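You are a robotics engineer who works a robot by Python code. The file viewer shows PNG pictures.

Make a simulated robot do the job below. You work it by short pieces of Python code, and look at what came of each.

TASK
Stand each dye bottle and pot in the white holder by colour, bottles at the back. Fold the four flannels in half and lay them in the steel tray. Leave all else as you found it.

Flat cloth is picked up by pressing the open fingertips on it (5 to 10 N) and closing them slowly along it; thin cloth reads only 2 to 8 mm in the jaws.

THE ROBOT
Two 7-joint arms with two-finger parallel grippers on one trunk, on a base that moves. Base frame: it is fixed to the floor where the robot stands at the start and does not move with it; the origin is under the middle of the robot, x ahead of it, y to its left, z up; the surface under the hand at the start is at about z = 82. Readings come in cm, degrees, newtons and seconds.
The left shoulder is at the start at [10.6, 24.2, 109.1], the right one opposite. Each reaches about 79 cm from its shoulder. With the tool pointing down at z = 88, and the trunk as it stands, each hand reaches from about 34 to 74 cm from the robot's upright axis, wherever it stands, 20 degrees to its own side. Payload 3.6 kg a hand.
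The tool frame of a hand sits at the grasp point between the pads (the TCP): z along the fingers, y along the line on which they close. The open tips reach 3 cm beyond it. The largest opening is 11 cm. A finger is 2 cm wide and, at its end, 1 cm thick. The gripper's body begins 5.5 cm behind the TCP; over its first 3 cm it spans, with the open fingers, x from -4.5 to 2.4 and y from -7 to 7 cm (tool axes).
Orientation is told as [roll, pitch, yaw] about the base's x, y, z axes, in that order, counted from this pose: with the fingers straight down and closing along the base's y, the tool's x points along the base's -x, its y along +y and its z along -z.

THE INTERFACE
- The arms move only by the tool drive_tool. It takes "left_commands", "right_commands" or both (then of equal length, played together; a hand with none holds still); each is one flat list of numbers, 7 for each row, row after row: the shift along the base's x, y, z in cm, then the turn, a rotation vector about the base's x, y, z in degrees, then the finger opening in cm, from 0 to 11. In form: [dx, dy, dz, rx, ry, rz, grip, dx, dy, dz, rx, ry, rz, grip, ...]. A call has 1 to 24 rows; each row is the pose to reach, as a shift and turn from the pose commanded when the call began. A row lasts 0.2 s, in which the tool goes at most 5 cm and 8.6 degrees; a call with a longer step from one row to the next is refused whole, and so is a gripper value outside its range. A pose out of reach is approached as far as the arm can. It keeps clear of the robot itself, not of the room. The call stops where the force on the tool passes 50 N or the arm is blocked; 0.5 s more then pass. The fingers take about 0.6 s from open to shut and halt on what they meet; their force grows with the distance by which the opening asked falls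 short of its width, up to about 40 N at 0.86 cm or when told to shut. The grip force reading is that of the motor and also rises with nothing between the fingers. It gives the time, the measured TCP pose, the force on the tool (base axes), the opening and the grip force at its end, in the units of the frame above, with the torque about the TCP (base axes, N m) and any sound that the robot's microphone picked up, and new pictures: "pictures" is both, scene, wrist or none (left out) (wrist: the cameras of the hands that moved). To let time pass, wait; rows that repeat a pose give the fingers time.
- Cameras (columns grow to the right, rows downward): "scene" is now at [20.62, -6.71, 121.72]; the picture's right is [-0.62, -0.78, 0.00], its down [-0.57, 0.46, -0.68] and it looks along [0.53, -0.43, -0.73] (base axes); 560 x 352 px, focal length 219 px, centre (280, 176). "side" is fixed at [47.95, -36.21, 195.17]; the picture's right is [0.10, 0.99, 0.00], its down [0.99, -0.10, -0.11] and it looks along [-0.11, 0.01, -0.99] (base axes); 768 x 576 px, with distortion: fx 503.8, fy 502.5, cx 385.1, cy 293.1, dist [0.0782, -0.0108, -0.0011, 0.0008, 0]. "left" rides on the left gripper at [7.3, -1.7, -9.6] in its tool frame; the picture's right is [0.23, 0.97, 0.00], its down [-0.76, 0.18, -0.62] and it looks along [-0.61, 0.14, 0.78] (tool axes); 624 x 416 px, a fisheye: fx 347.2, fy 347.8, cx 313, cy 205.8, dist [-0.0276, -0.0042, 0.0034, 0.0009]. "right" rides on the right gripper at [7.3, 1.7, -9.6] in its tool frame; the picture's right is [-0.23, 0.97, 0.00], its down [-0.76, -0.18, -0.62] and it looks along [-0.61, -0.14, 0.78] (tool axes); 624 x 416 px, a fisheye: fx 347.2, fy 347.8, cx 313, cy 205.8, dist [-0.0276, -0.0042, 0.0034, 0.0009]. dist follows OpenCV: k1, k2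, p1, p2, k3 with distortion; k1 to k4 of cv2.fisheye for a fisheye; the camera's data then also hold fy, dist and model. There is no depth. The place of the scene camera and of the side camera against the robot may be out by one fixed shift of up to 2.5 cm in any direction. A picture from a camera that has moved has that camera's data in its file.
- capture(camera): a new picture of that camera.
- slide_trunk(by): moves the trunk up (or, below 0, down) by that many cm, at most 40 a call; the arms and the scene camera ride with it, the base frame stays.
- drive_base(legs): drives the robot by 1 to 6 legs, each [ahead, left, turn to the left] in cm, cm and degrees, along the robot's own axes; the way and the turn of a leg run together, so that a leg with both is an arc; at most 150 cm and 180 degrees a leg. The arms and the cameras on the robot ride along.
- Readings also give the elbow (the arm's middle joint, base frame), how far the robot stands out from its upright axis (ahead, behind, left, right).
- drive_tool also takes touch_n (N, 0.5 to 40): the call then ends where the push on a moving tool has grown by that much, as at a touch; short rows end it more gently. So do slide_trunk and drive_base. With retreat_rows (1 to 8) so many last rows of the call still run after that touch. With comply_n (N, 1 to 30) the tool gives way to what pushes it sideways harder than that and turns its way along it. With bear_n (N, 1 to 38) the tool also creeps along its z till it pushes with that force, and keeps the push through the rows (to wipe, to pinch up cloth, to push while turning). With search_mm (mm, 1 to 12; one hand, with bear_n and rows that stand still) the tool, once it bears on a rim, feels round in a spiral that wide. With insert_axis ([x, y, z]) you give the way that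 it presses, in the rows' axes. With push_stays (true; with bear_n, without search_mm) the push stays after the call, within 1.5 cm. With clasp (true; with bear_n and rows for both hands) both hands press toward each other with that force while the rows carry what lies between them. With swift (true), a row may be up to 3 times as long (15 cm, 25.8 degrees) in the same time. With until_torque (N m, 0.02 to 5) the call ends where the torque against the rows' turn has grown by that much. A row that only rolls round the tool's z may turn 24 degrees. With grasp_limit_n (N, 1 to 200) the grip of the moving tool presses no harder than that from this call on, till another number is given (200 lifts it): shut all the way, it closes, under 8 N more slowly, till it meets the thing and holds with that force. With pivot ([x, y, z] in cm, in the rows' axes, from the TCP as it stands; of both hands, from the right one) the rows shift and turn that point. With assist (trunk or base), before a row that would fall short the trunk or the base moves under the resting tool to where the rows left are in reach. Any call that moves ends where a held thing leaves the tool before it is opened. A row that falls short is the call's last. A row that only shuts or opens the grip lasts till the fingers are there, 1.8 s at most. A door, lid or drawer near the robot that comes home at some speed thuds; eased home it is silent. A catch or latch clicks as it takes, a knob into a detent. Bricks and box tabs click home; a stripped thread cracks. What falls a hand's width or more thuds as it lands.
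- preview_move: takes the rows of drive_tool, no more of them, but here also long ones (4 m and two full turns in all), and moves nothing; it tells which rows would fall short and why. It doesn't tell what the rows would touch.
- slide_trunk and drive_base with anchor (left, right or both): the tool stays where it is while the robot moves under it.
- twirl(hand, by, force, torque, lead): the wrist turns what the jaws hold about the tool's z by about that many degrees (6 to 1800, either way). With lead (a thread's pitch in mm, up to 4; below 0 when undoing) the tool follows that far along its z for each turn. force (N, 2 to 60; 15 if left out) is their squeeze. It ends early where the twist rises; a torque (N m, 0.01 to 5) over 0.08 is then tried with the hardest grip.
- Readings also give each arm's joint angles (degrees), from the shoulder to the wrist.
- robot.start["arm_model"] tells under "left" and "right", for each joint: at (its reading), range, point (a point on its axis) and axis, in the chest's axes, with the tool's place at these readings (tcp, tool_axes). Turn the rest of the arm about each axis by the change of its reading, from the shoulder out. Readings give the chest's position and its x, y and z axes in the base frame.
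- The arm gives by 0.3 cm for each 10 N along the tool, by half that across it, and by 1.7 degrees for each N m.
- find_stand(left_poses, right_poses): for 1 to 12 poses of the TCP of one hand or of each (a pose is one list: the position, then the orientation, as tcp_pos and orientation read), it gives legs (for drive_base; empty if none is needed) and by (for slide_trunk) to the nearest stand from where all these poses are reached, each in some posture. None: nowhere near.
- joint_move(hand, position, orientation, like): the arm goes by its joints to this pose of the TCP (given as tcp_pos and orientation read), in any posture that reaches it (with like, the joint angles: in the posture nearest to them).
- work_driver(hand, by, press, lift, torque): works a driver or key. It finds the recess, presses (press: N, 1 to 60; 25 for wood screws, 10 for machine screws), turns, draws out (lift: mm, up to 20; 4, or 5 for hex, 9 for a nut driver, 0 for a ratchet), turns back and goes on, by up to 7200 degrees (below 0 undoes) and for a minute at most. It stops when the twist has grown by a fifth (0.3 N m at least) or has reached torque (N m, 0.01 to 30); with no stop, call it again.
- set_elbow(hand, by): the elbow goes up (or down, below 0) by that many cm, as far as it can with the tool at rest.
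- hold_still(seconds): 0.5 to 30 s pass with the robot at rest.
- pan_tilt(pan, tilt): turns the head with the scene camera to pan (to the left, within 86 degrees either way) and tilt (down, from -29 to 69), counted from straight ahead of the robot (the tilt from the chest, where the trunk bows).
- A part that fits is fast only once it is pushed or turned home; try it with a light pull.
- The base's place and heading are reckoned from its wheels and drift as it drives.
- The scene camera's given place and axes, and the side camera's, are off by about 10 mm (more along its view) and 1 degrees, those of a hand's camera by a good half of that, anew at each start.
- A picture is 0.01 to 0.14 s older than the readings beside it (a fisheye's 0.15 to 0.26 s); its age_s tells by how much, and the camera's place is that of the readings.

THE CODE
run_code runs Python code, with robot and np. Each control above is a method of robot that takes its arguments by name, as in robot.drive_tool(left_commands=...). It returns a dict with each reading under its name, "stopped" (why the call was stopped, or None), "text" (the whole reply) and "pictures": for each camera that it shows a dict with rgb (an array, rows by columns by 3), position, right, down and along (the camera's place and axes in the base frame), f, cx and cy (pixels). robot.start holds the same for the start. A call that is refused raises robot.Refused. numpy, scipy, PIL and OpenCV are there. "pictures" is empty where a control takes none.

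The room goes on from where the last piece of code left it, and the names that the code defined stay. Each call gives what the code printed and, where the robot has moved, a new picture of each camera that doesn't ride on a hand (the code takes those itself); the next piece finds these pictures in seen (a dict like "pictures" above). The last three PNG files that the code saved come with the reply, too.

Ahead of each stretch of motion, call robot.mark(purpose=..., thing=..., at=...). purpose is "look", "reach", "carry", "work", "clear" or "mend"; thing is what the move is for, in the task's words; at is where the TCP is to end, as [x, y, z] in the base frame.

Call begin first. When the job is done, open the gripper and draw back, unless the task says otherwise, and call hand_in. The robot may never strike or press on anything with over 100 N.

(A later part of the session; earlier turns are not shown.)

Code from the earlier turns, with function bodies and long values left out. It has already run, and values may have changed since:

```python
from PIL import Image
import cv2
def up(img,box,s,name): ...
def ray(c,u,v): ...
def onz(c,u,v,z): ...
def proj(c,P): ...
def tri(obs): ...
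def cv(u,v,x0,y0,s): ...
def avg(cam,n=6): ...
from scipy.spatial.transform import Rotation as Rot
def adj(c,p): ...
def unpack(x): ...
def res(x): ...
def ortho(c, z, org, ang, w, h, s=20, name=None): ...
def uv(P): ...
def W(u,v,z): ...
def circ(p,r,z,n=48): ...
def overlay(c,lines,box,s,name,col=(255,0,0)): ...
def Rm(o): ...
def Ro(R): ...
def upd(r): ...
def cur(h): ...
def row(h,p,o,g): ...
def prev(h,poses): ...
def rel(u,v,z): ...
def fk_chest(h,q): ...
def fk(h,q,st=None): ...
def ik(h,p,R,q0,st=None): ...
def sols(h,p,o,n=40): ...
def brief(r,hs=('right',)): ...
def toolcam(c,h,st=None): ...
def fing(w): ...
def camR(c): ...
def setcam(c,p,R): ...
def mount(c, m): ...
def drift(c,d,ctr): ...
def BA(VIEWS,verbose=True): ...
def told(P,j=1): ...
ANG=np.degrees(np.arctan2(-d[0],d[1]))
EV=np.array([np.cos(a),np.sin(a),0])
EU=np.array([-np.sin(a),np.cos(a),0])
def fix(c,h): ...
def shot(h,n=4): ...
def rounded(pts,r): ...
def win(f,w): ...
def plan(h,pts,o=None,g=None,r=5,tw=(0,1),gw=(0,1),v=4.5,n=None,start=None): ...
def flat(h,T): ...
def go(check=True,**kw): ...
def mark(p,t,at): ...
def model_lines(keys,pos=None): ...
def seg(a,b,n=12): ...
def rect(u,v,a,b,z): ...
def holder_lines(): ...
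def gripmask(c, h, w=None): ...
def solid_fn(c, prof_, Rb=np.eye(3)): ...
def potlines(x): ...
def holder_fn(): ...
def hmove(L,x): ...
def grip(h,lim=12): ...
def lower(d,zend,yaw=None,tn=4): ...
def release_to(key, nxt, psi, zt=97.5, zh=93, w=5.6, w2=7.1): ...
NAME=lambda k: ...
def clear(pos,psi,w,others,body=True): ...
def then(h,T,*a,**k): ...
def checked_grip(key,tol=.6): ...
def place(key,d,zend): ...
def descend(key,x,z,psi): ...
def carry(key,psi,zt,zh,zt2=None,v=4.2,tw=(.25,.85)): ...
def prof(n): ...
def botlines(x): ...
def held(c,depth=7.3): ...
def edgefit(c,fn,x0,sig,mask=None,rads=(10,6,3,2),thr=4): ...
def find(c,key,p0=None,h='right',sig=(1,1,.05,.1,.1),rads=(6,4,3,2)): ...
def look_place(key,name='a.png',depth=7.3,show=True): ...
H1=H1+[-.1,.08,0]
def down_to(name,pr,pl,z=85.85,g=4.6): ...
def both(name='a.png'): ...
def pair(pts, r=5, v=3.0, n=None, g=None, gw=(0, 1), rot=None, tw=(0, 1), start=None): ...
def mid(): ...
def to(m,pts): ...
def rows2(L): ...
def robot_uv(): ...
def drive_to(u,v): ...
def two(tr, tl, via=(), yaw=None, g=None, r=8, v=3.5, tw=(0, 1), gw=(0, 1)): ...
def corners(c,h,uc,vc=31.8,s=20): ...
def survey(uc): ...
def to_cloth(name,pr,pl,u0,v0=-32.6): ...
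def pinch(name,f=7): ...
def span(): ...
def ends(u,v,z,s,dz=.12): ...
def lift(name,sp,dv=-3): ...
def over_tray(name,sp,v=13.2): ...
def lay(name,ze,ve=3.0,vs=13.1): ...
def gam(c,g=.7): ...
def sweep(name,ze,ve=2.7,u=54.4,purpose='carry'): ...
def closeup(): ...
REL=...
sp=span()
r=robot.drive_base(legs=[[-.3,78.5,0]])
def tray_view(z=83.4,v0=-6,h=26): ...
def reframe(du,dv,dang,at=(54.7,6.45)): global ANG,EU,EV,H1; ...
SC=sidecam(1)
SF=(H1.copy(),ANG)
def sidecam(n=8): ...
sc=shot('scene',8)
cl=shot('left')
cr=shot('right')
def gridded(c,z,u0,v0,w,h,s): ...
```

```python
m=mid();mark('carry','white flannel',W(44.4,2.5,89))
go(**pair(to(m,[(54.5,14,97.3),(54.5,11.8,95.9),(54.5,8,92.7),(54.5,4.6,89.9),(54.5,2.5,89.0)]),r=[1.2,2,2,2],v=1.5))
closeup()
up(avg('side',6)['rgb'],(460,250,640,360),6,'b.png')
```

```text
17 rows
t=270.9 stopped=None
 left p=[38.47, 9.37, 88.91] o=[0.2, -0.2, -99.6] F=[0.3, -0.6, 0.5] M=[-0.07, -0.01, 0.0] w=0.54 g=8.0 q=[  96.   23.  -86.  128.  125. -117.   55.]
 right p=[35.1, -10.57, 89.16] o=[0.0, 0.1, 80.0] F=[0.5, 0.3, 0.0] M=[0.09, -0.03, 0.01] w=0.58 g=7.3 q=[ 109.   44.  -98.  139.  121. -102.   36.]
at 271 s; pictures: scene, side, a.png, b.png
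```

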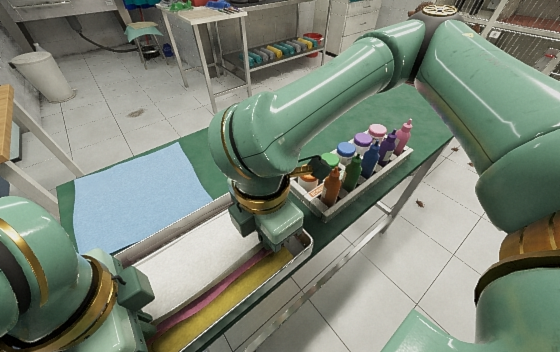

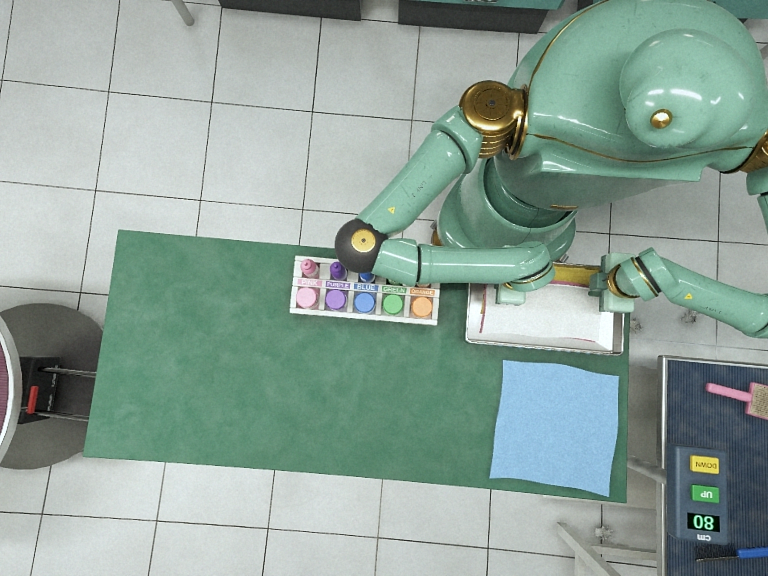

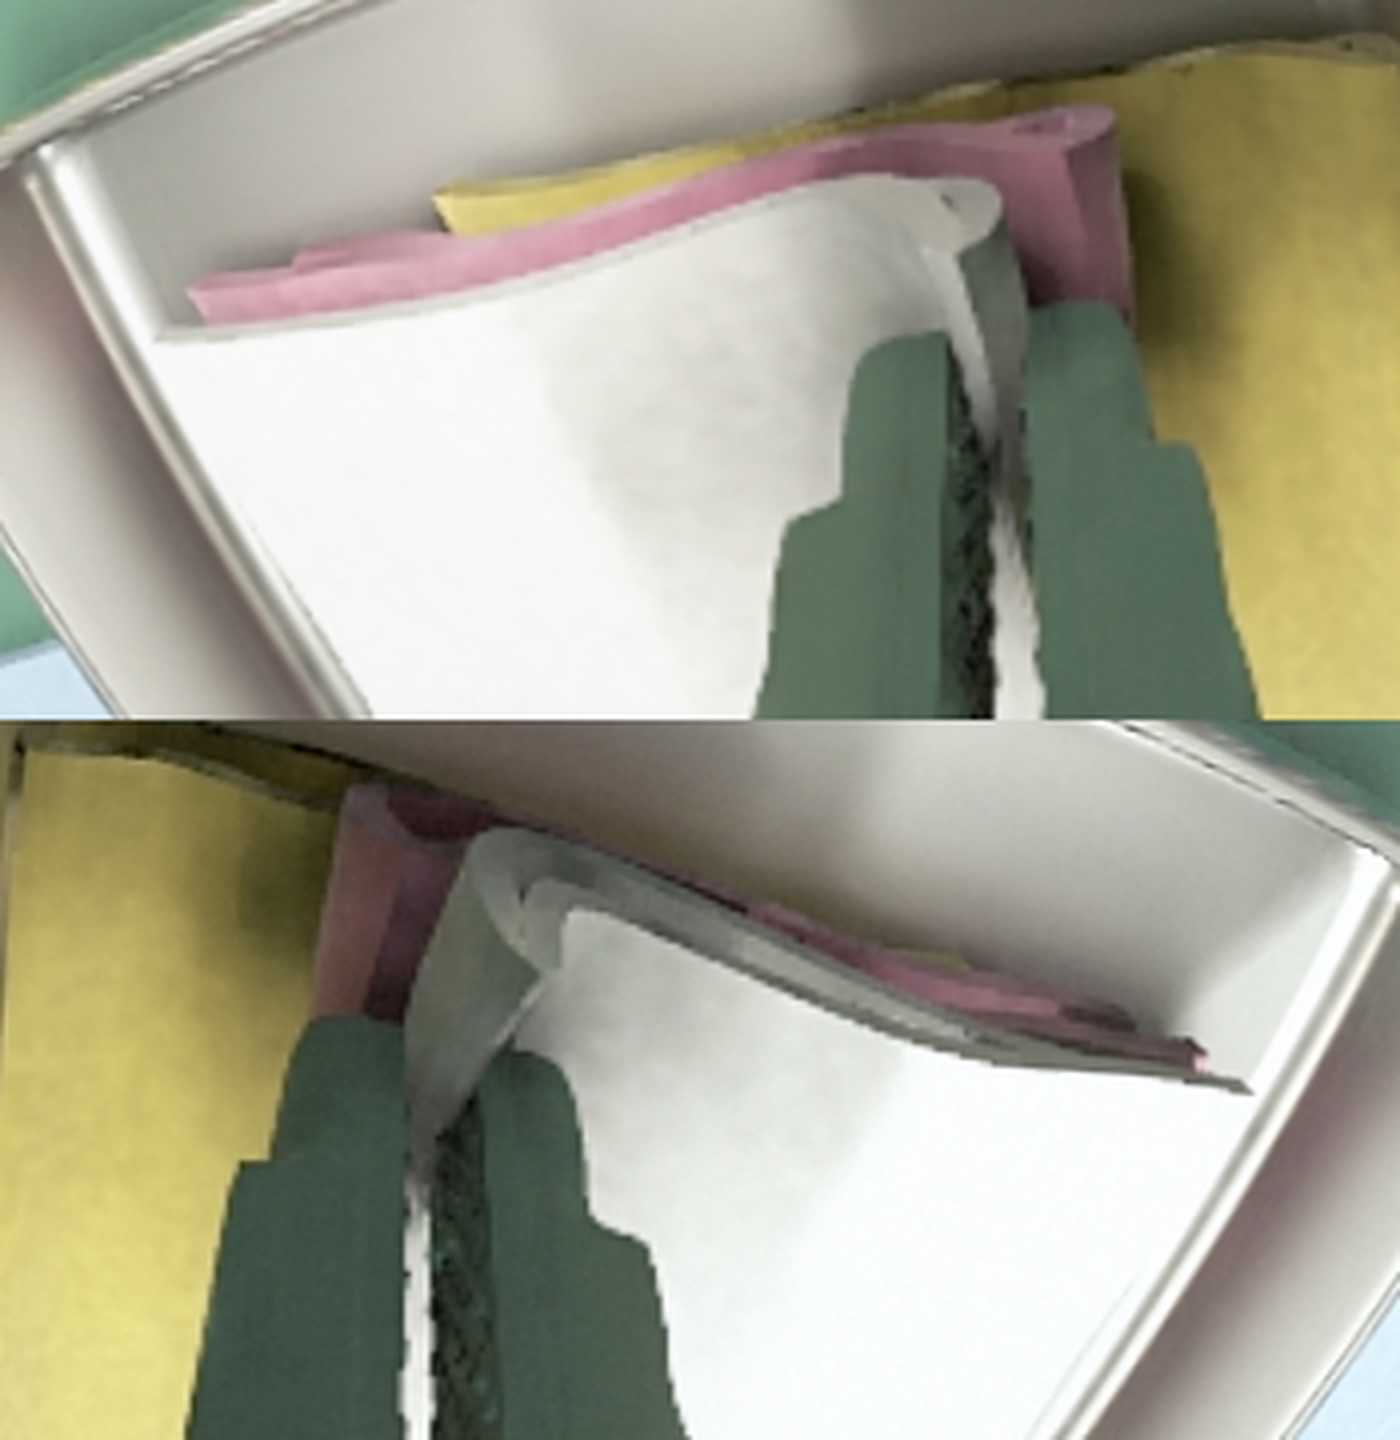

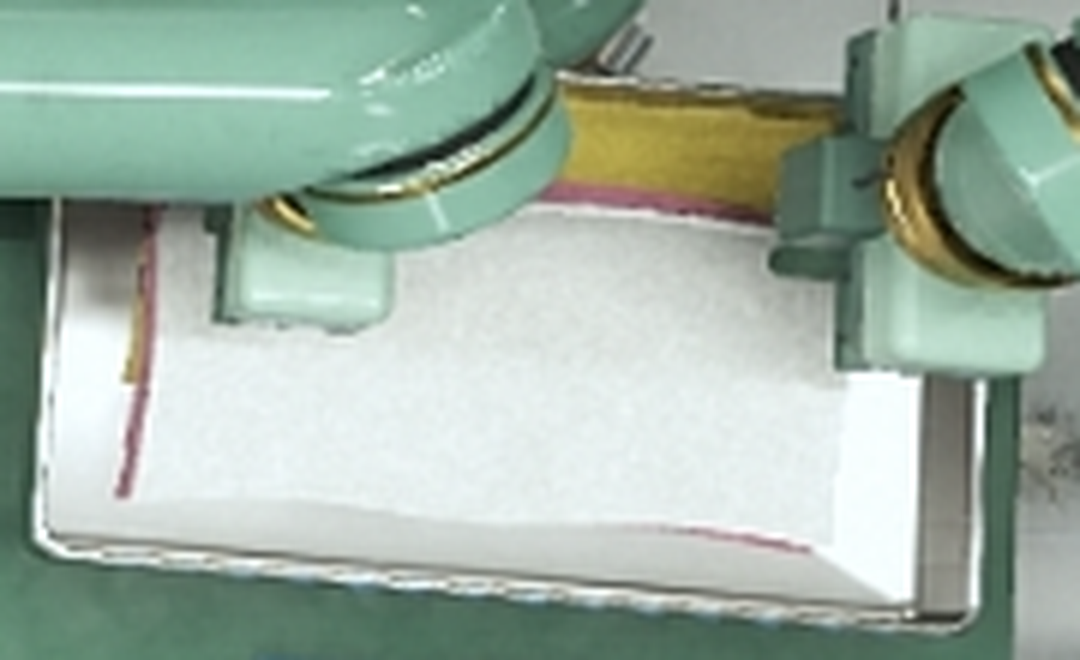

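```python
mark('clear','white flannel',cur('right')[0]+[0,0,7])
Ts=rows2(REL[:9])
pr,pl=np.array([49.1,31.5]),np.array([69.3,32.5]);yaw=ANG-2.8
for h,p,s in(('right',pr,90),('left',pl,-90)):
    a=Ts[h][-1];Ts[h]=Ts[h]+plan(h,[a[0]+5*EV+[0,0,2.5],W(*p,95)],[0,0,yaw+s],4.6,r=5,n=11,start=a,gw=(0,.4))
go(**Ts)
pr,pl=survey(59.2)
up(shot('scene',8)['rgb'],(60,160,330,352),4,'b.png')
```

```text
20 rows
t=275.7 stopped=None
 left p=[68.93, 8.93, 94.93] o=[-0.5, 0.2, -102.5] F=[0.1, 0.8, 0.2] M=[-0.09, 0.02, -0.01] w=4.57 g=0.1 q=[ 100.    6.  -66.   47.  118. -132.   -7.]
 right p=[64.4, -10.85, 94.99] o=[-0.2, -0.1, 77.9] F=[-0.8, -0.3, -0.3] M=[0.04, -0.11, 0.0] w=4.59 g=0.2 q=[ 108.   12.  -88.   56.  130. -116.   -6.]
right [[47.4  18.85]
 [45.65 43.95]] left [[72.3  20.15]
 [70.8  44.85]] sides 25.160932017713495 24.745504642257757 25.049164157711935
pinch [48.97 31.41] [69.3 32.3]
at 276 s; pictures: scene, side, a.png, b.png
```

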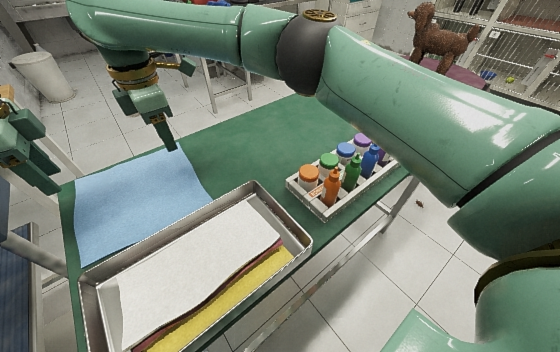

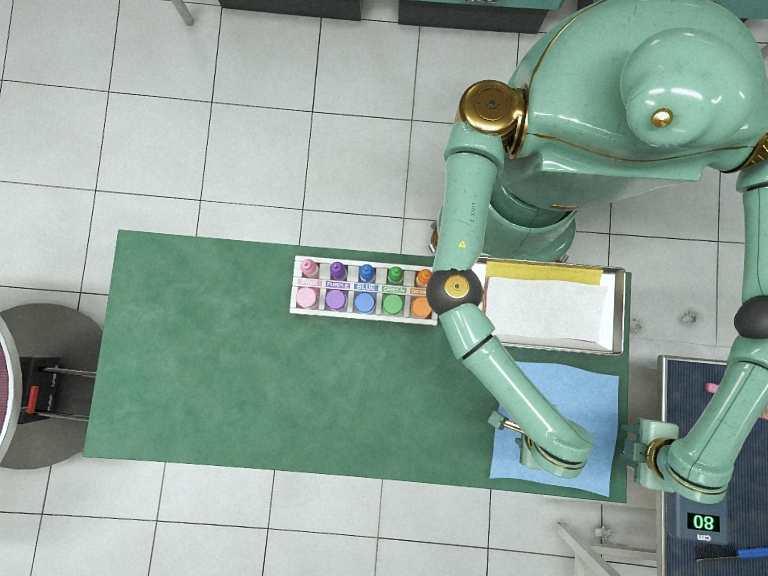

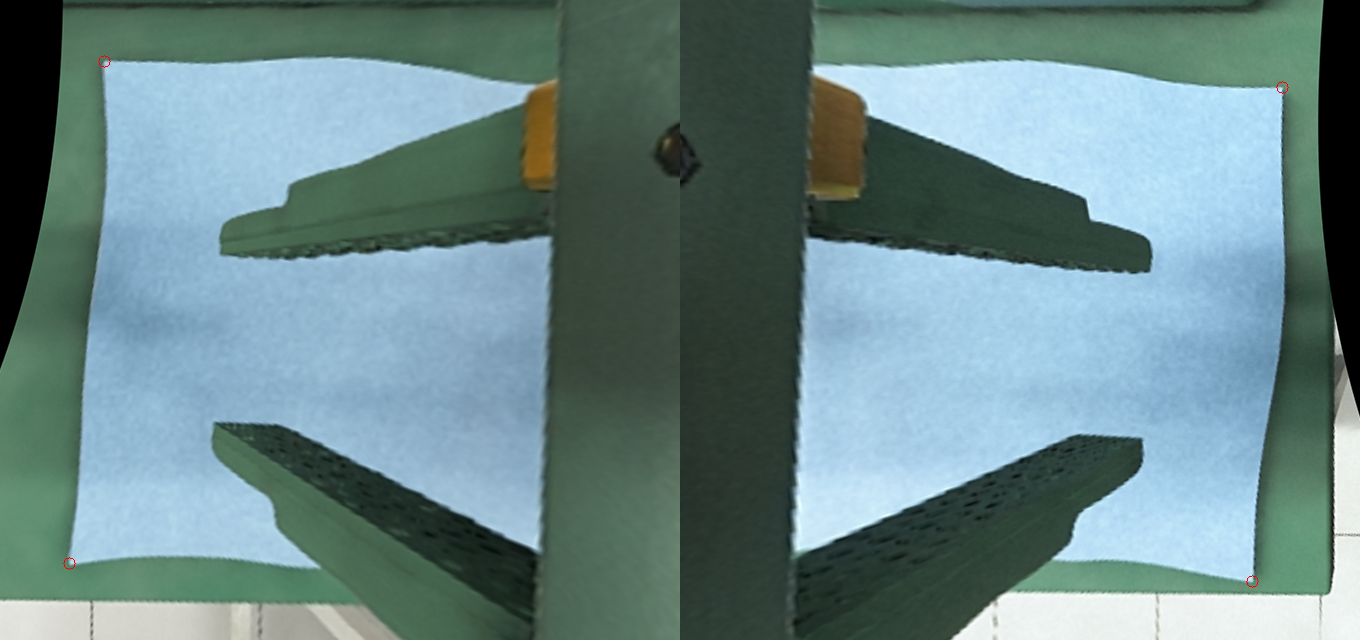

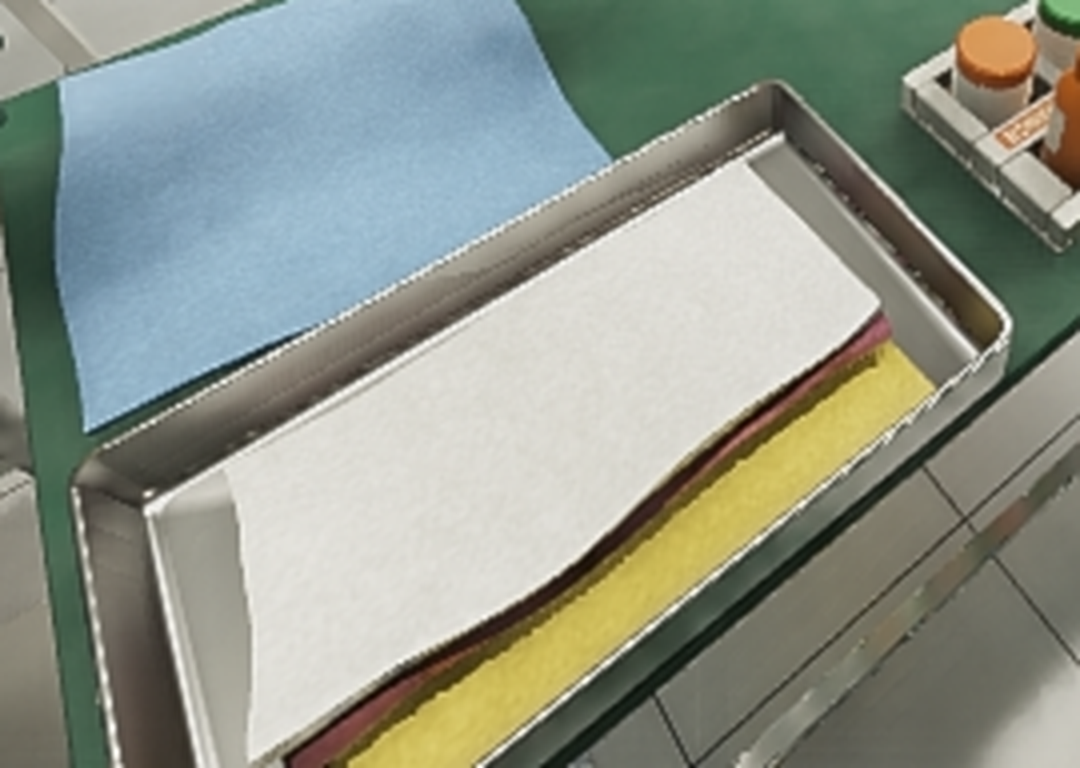

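```python
cs=sidecam(8);sc=shot('scene',8);cr=shot('right',6);cl=shot('left',6)
ims=[ortho(c,86,W(34,-6,0),ANG,42,26,16) for c in(cr,cl,cs,sc)]
Image.fromarray(np.vstack([np.hstack(ims[:2]),np.hstack(ims[2:])])).save('a.png')
print([np.r_[uv(c['position']),c['position'][2]] for c in(cr,cl,cs,sc)])
```

```text
[array([ 42.01,  29.88, 104.36]), array([ 76.47,  31.3 , 104.06]), array([ 21.23,  18.85, 194.26]), array([ 53.55, -12.5 , 121.6 ])]
at 276 s; pictures: a.png
```

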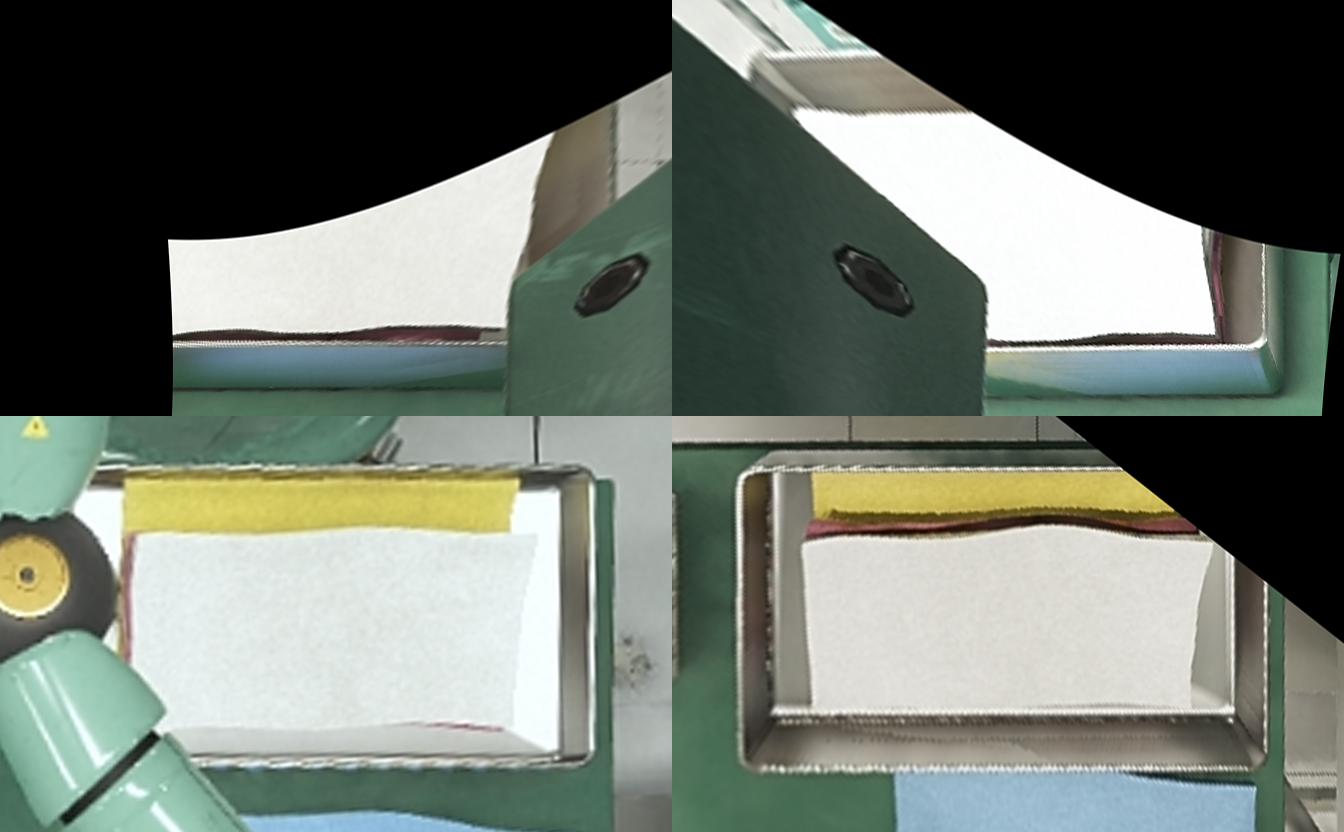

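```python
down_to('blue flannel',pr+[0,.3],pl+[0,.3],z=85.7)
r=pinch('blue flannel')
cl,cr=both()
```

```text
7 rows
t=277.5 stopped=None
 left p=[68.93, 8.81, 85.75] o=[0.5, 0.0, -102.5] F=[-0.1, 0.2, 0.5] M=[-0.02, -0.03, -0.01] w=4.57 g=0.0 q=[  90.    7.  -66.   49.  104. -119.  -15.]
 right p=[64.64, -11.03, 85.66] o=[0.2, 0.2, 77.6] F=[-0.3, -0.3, -0.1] M=[0.04, -0.06, -0.01] w=4.59 g=0.1 q=[  98.   12.  -88.   54.  119. -106.  -12.]
t=286.1 stopped=None
 left p=[68.87, 8.78, 85.06] o=[0.5, 0.0, -102.5] F=[-2.1, 0.4, 8.1] M=[-0.04, 0.07, -0.04] w=0.56 g=7.9 q=[  89.    6.  -66.   48.  103. -118.  -16.]
 right p=[64.57, -10.9, 85.37] o=[0.1, -0.1, 77.7] F=[-3.4, 0.2, 6.0] M=[0.07, 0.02, -0.01] w=0.61 g=9.7 q=[  98.   12.  -87.   53.  118. -106.  -12.]
at 286 s; pictures: scene, side, a.png
```

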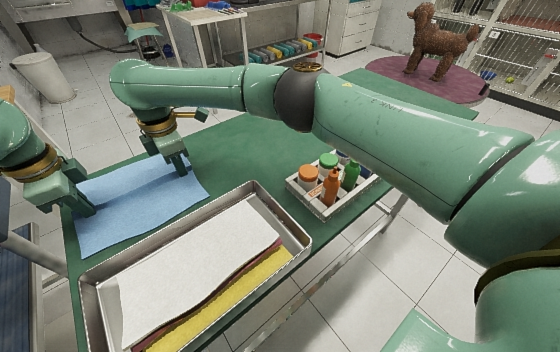

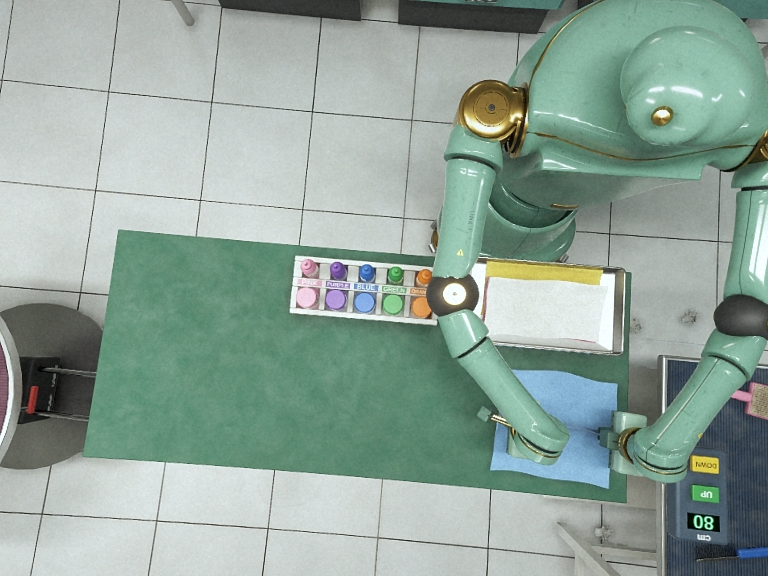

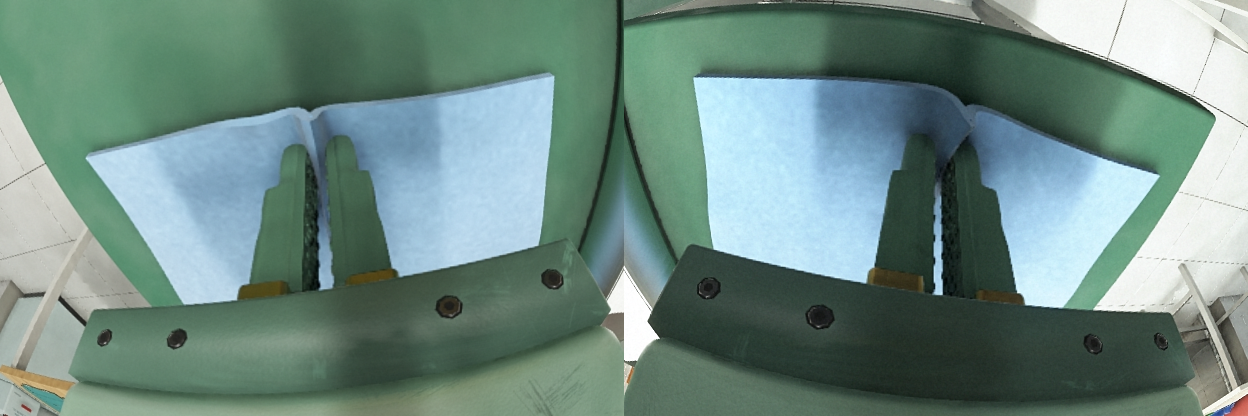

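```python
sp=span();print(sp)
a,b=cur('right')[0],cur('left')[0]
mark('work','blue flannel',W(44.3,13.5,101.8))
go(**two(*ends(54.4,13.5,101.8,sp),via=[(a+[0,0,13],b+[0,0,13]),ends(57.5,26,102.2,sp)],r=[2.5,4],v=2.3,tw=(.35,.9)))
cl,cr=both('b.png')
Image.fromarray(np.hstack([gridded(cr,88.2,38,8,17,11,40),gridded(cl,88.2,54.5,8,17,11,40)])).save('a.png')
```

```text
20.144289513408015
19 rows
t=290.3 stopped=None
 left p=[49.39, 7.37, 101.31] o=[0.0, -0.2, -99.9] F=[-0.4, -0.7, 0.0] M=[-0.11, -0.03, -0.02] w=0.54 g=7.7 q=[ 111.   20.  -78.  102.  146. -129.   39.]
 right p=[46.05, -12.6, 101.48] o=[-0.1, 0.2, 80.1] F=[-0.1, 0.9, -0.2] M=[0.09, -0.08, -0.05] w=0.44 g=39.8 q=[ 121.   39.  -89.  111.  146. -119.   23.]
at 291 s; pictures: scene, side, b.png, a.png
```

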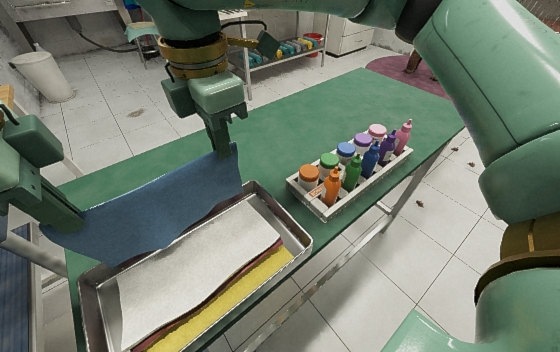

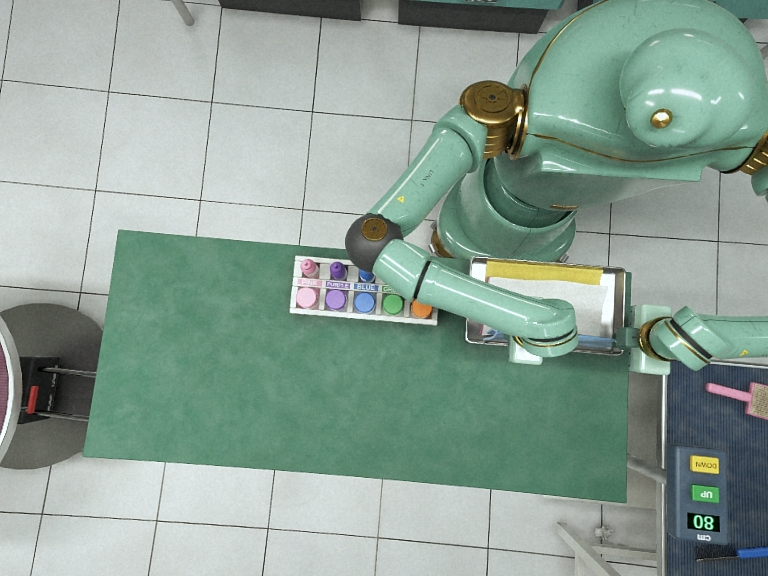

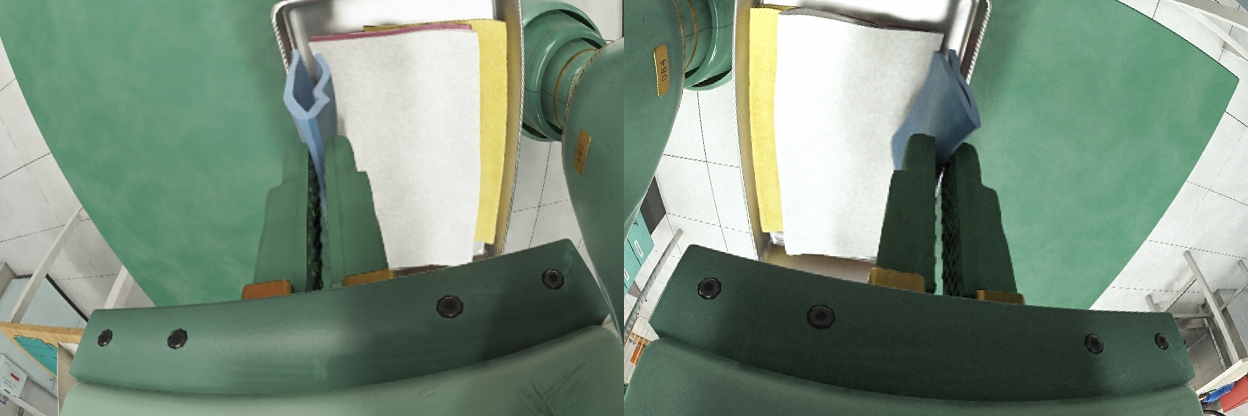

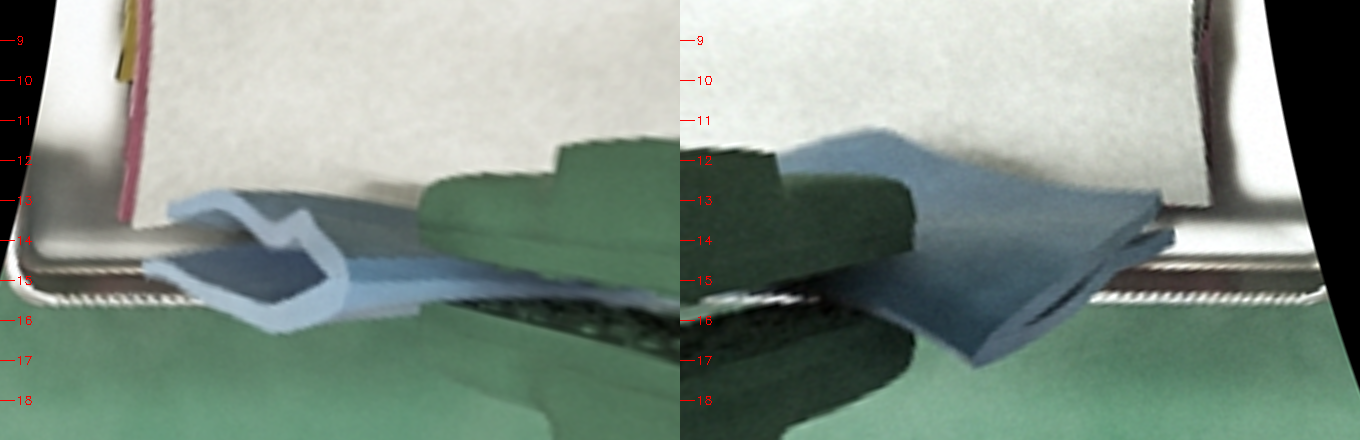

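```python
mark('carry','blue flannel',W(44.3,2.1,90.1))
s2=sp-.15
go(**two(*ends(54.4,2.1,90.1,s2),via=[ends(54.4,*q,s2) for q in[(13.7,98.0),(11.5,96.7),(7.7,93.7),(4.3,91.0)]],r=[1.2,2,2,2],v=1.5))
closeup()
up(avg('side',6)['rgb'],(460,250,640,360),6,'b.png')
```

```text
17 rows
t=294.9 stopped=None
 left p=[38.05, 9.23, 89.98] o=[-0.2, 0.2, -99.4] F=[0.1, 0.2, 0.6] M=[-0.1, -0.06, -0.01] w=0.54 g=7.4 q=[  97.   22.  -84.  129.  128. -119.   57.]
 right p=[34.68, -10.54, 90.24] o=[0.2, -0.2, 80.2] F=[0.2, -0.1, 0.3] M=[0.04, -0.11, -0.06] w=0.44 g=39.6 q=[ 108.   45.  -94.  140.  125. -106.   38.]
at 295 s; pictures: scene, side, a.png, b.png
```

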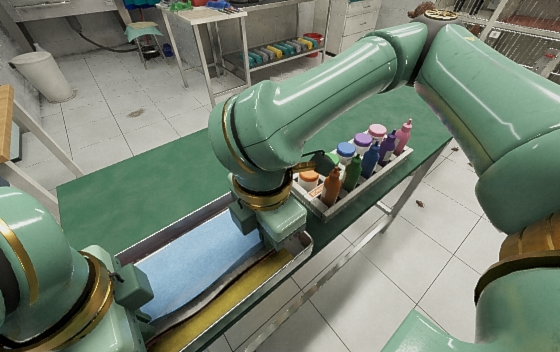

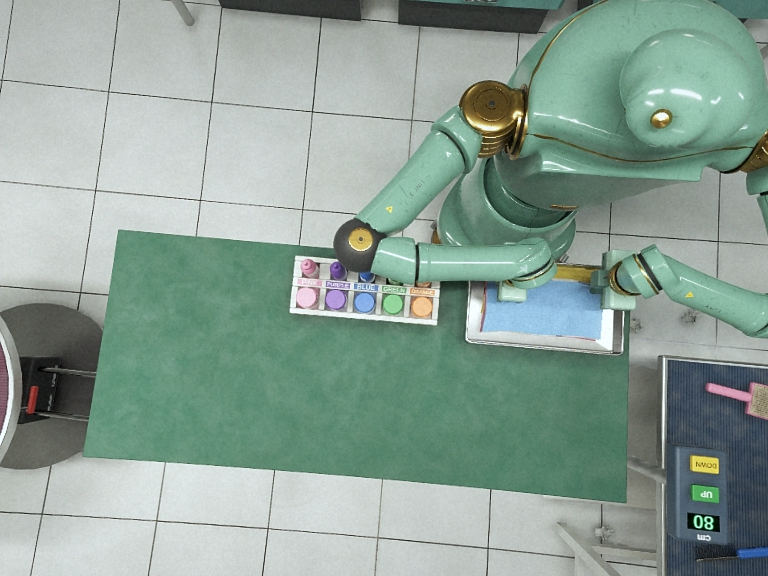

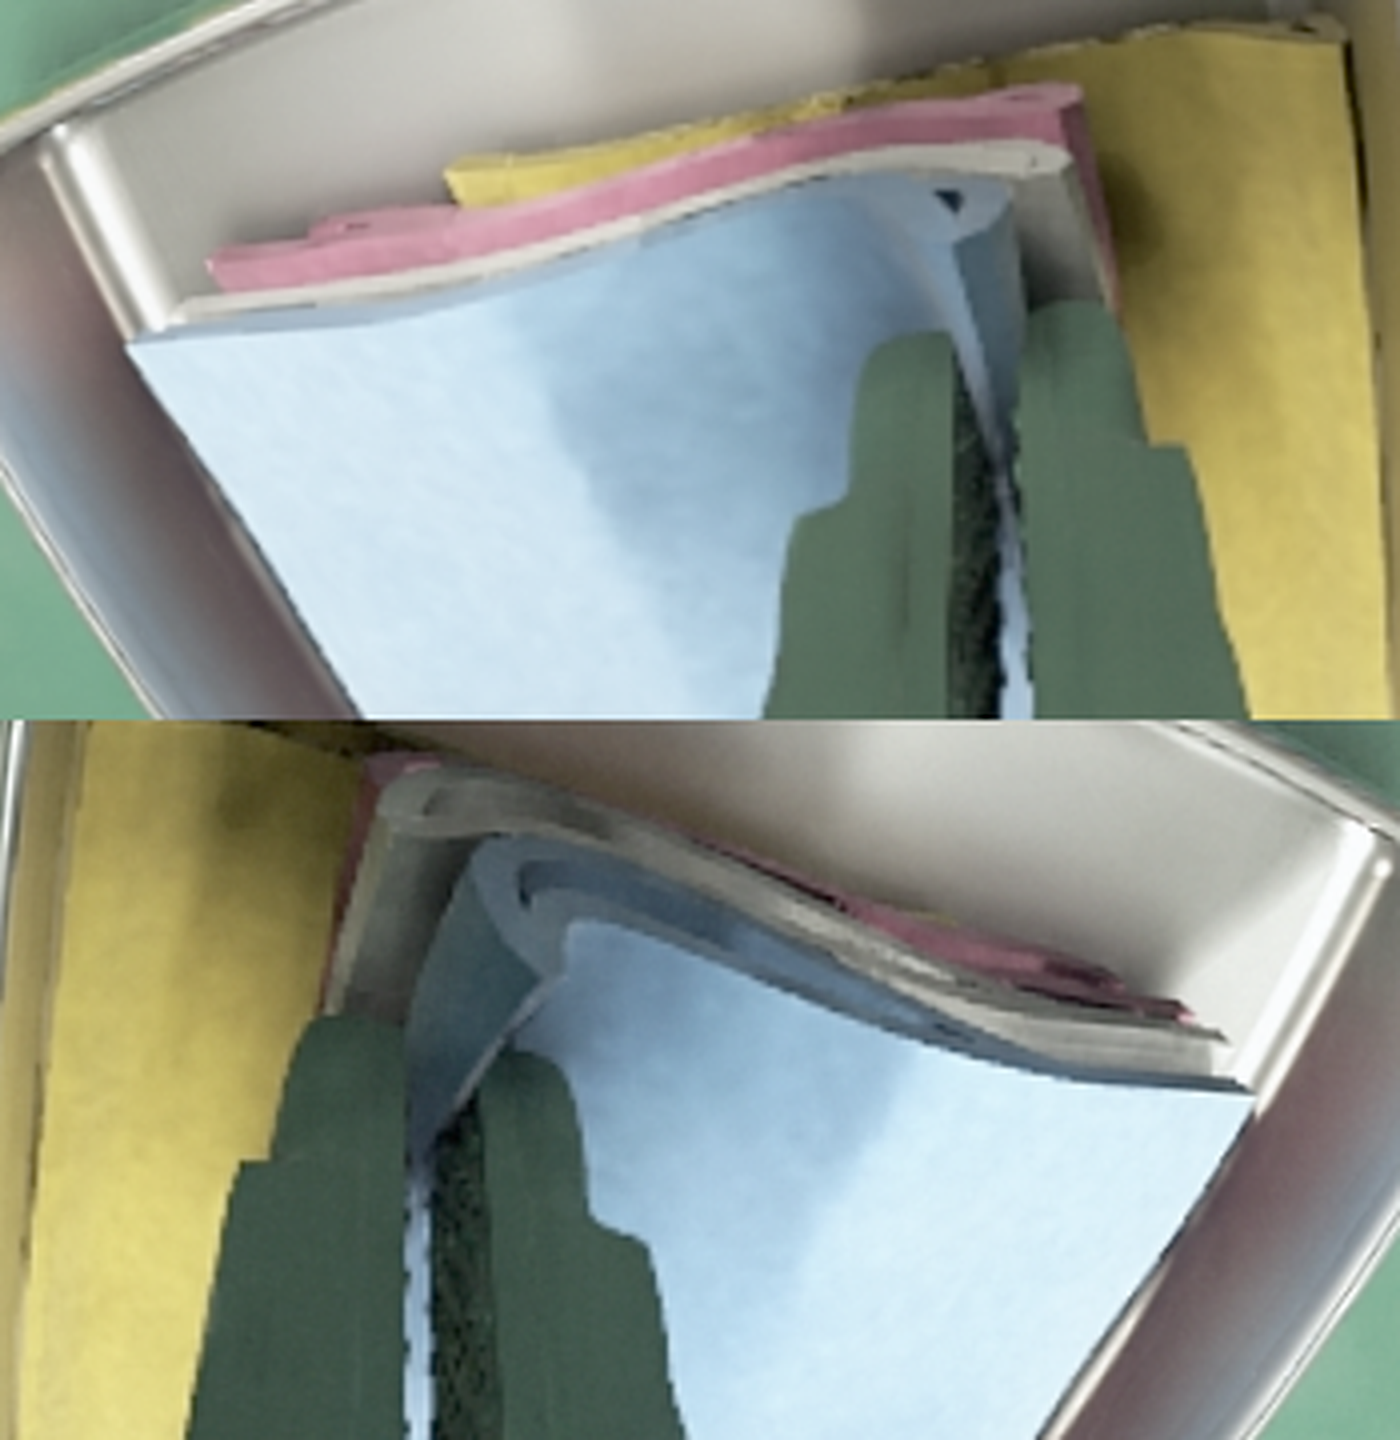

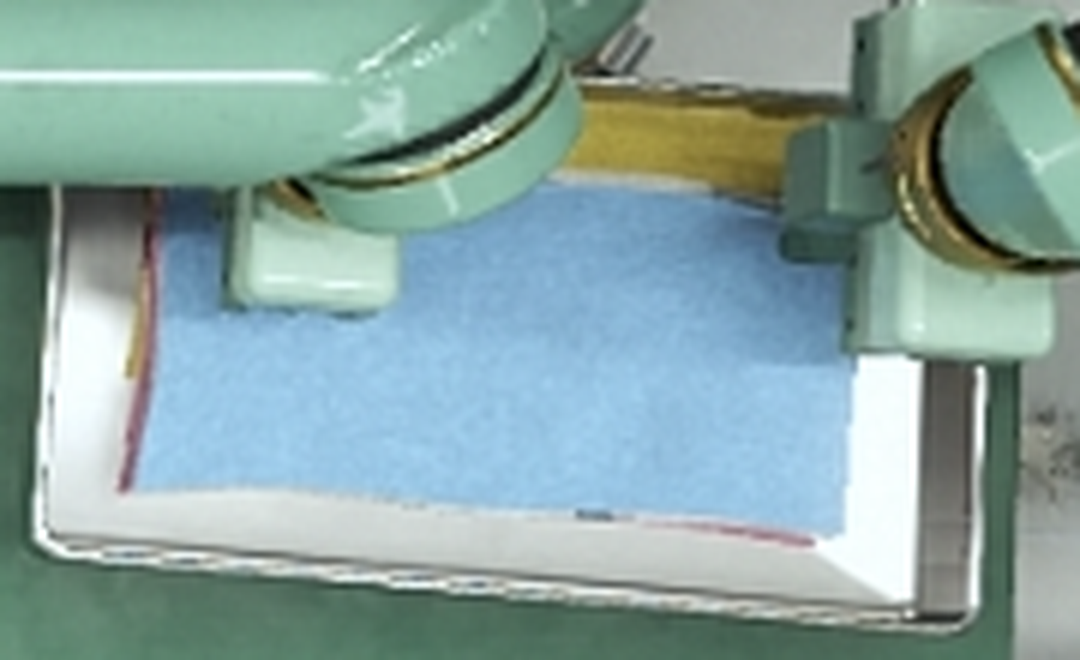

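```python
mark('clear','blue flannel',W(39,9,104))
Ts=rows2([(0,0,.05,1.5,0),(0,0,.1,2.2,0),(0,-.3,.2,2.2,1.5),(0,-.9,.3,2.2,4),(0,-1.6,.5,2.2,6),(0,-2.2,1.0,2.2,7.5),(0,-2.3,2.4,2.4,8),(0,-1.7,4.6,3,7)])
for h,p,s in(('right',(39,9),90),('left',(70,9),-90)):
    a=Ts[h][-1];Ts[h]=Ts[h]+plan(h,[a[0]+1.5*EV+[0,0,4],W(*p,104)],[0,0,ANG+s],11,r=4,n=8,start=a)
go(**Ts)
cs=sidecam(8);sc=shot('scene',8);cr=shot('right',6);cl=shot('left',6)
ims=[ortho(c,86,W(34,-6,0),ANG,42,26,16) for c in(cr,cl,cs,sc)]
Image.fromarray(np.vstack([np.hstack(ims[:2]),np.hstack(ims[2:])])).save('a.png')
up(sc['rgb'],(60,100,430,352),4,'b.png')
up(np.hstack([cr['rgb'][0:280,150:500],cl['rgb'][0:280,130:480]]),(0,0,700,280),2,'c.png')
```

```text
16 rows
t=303.7 stopped=None
 left p=[45.87, 13.49, 103.95] o=[-0.1, 0.0, -99.9] F=[-0.2, 0.6, 0.0] M=[-0.09, -0.04, -0.02] w=10.93 g=0.0 q=[ 116.   31.  -76.  115.  155. -130.   44.]
 right p=[40.54, -17.02, 104.06] o=[-0.1, 0.1, 80.5] F=[-0.6, -0.3, -0.4] M=[0.04, -0.09, 0.0] w=10.93 g=0.1 q=[ 127.   51.  -89.  121.  154. -122.   24.]
at 304 s; pictures: scene, side, a.png, b.png, c.png
```

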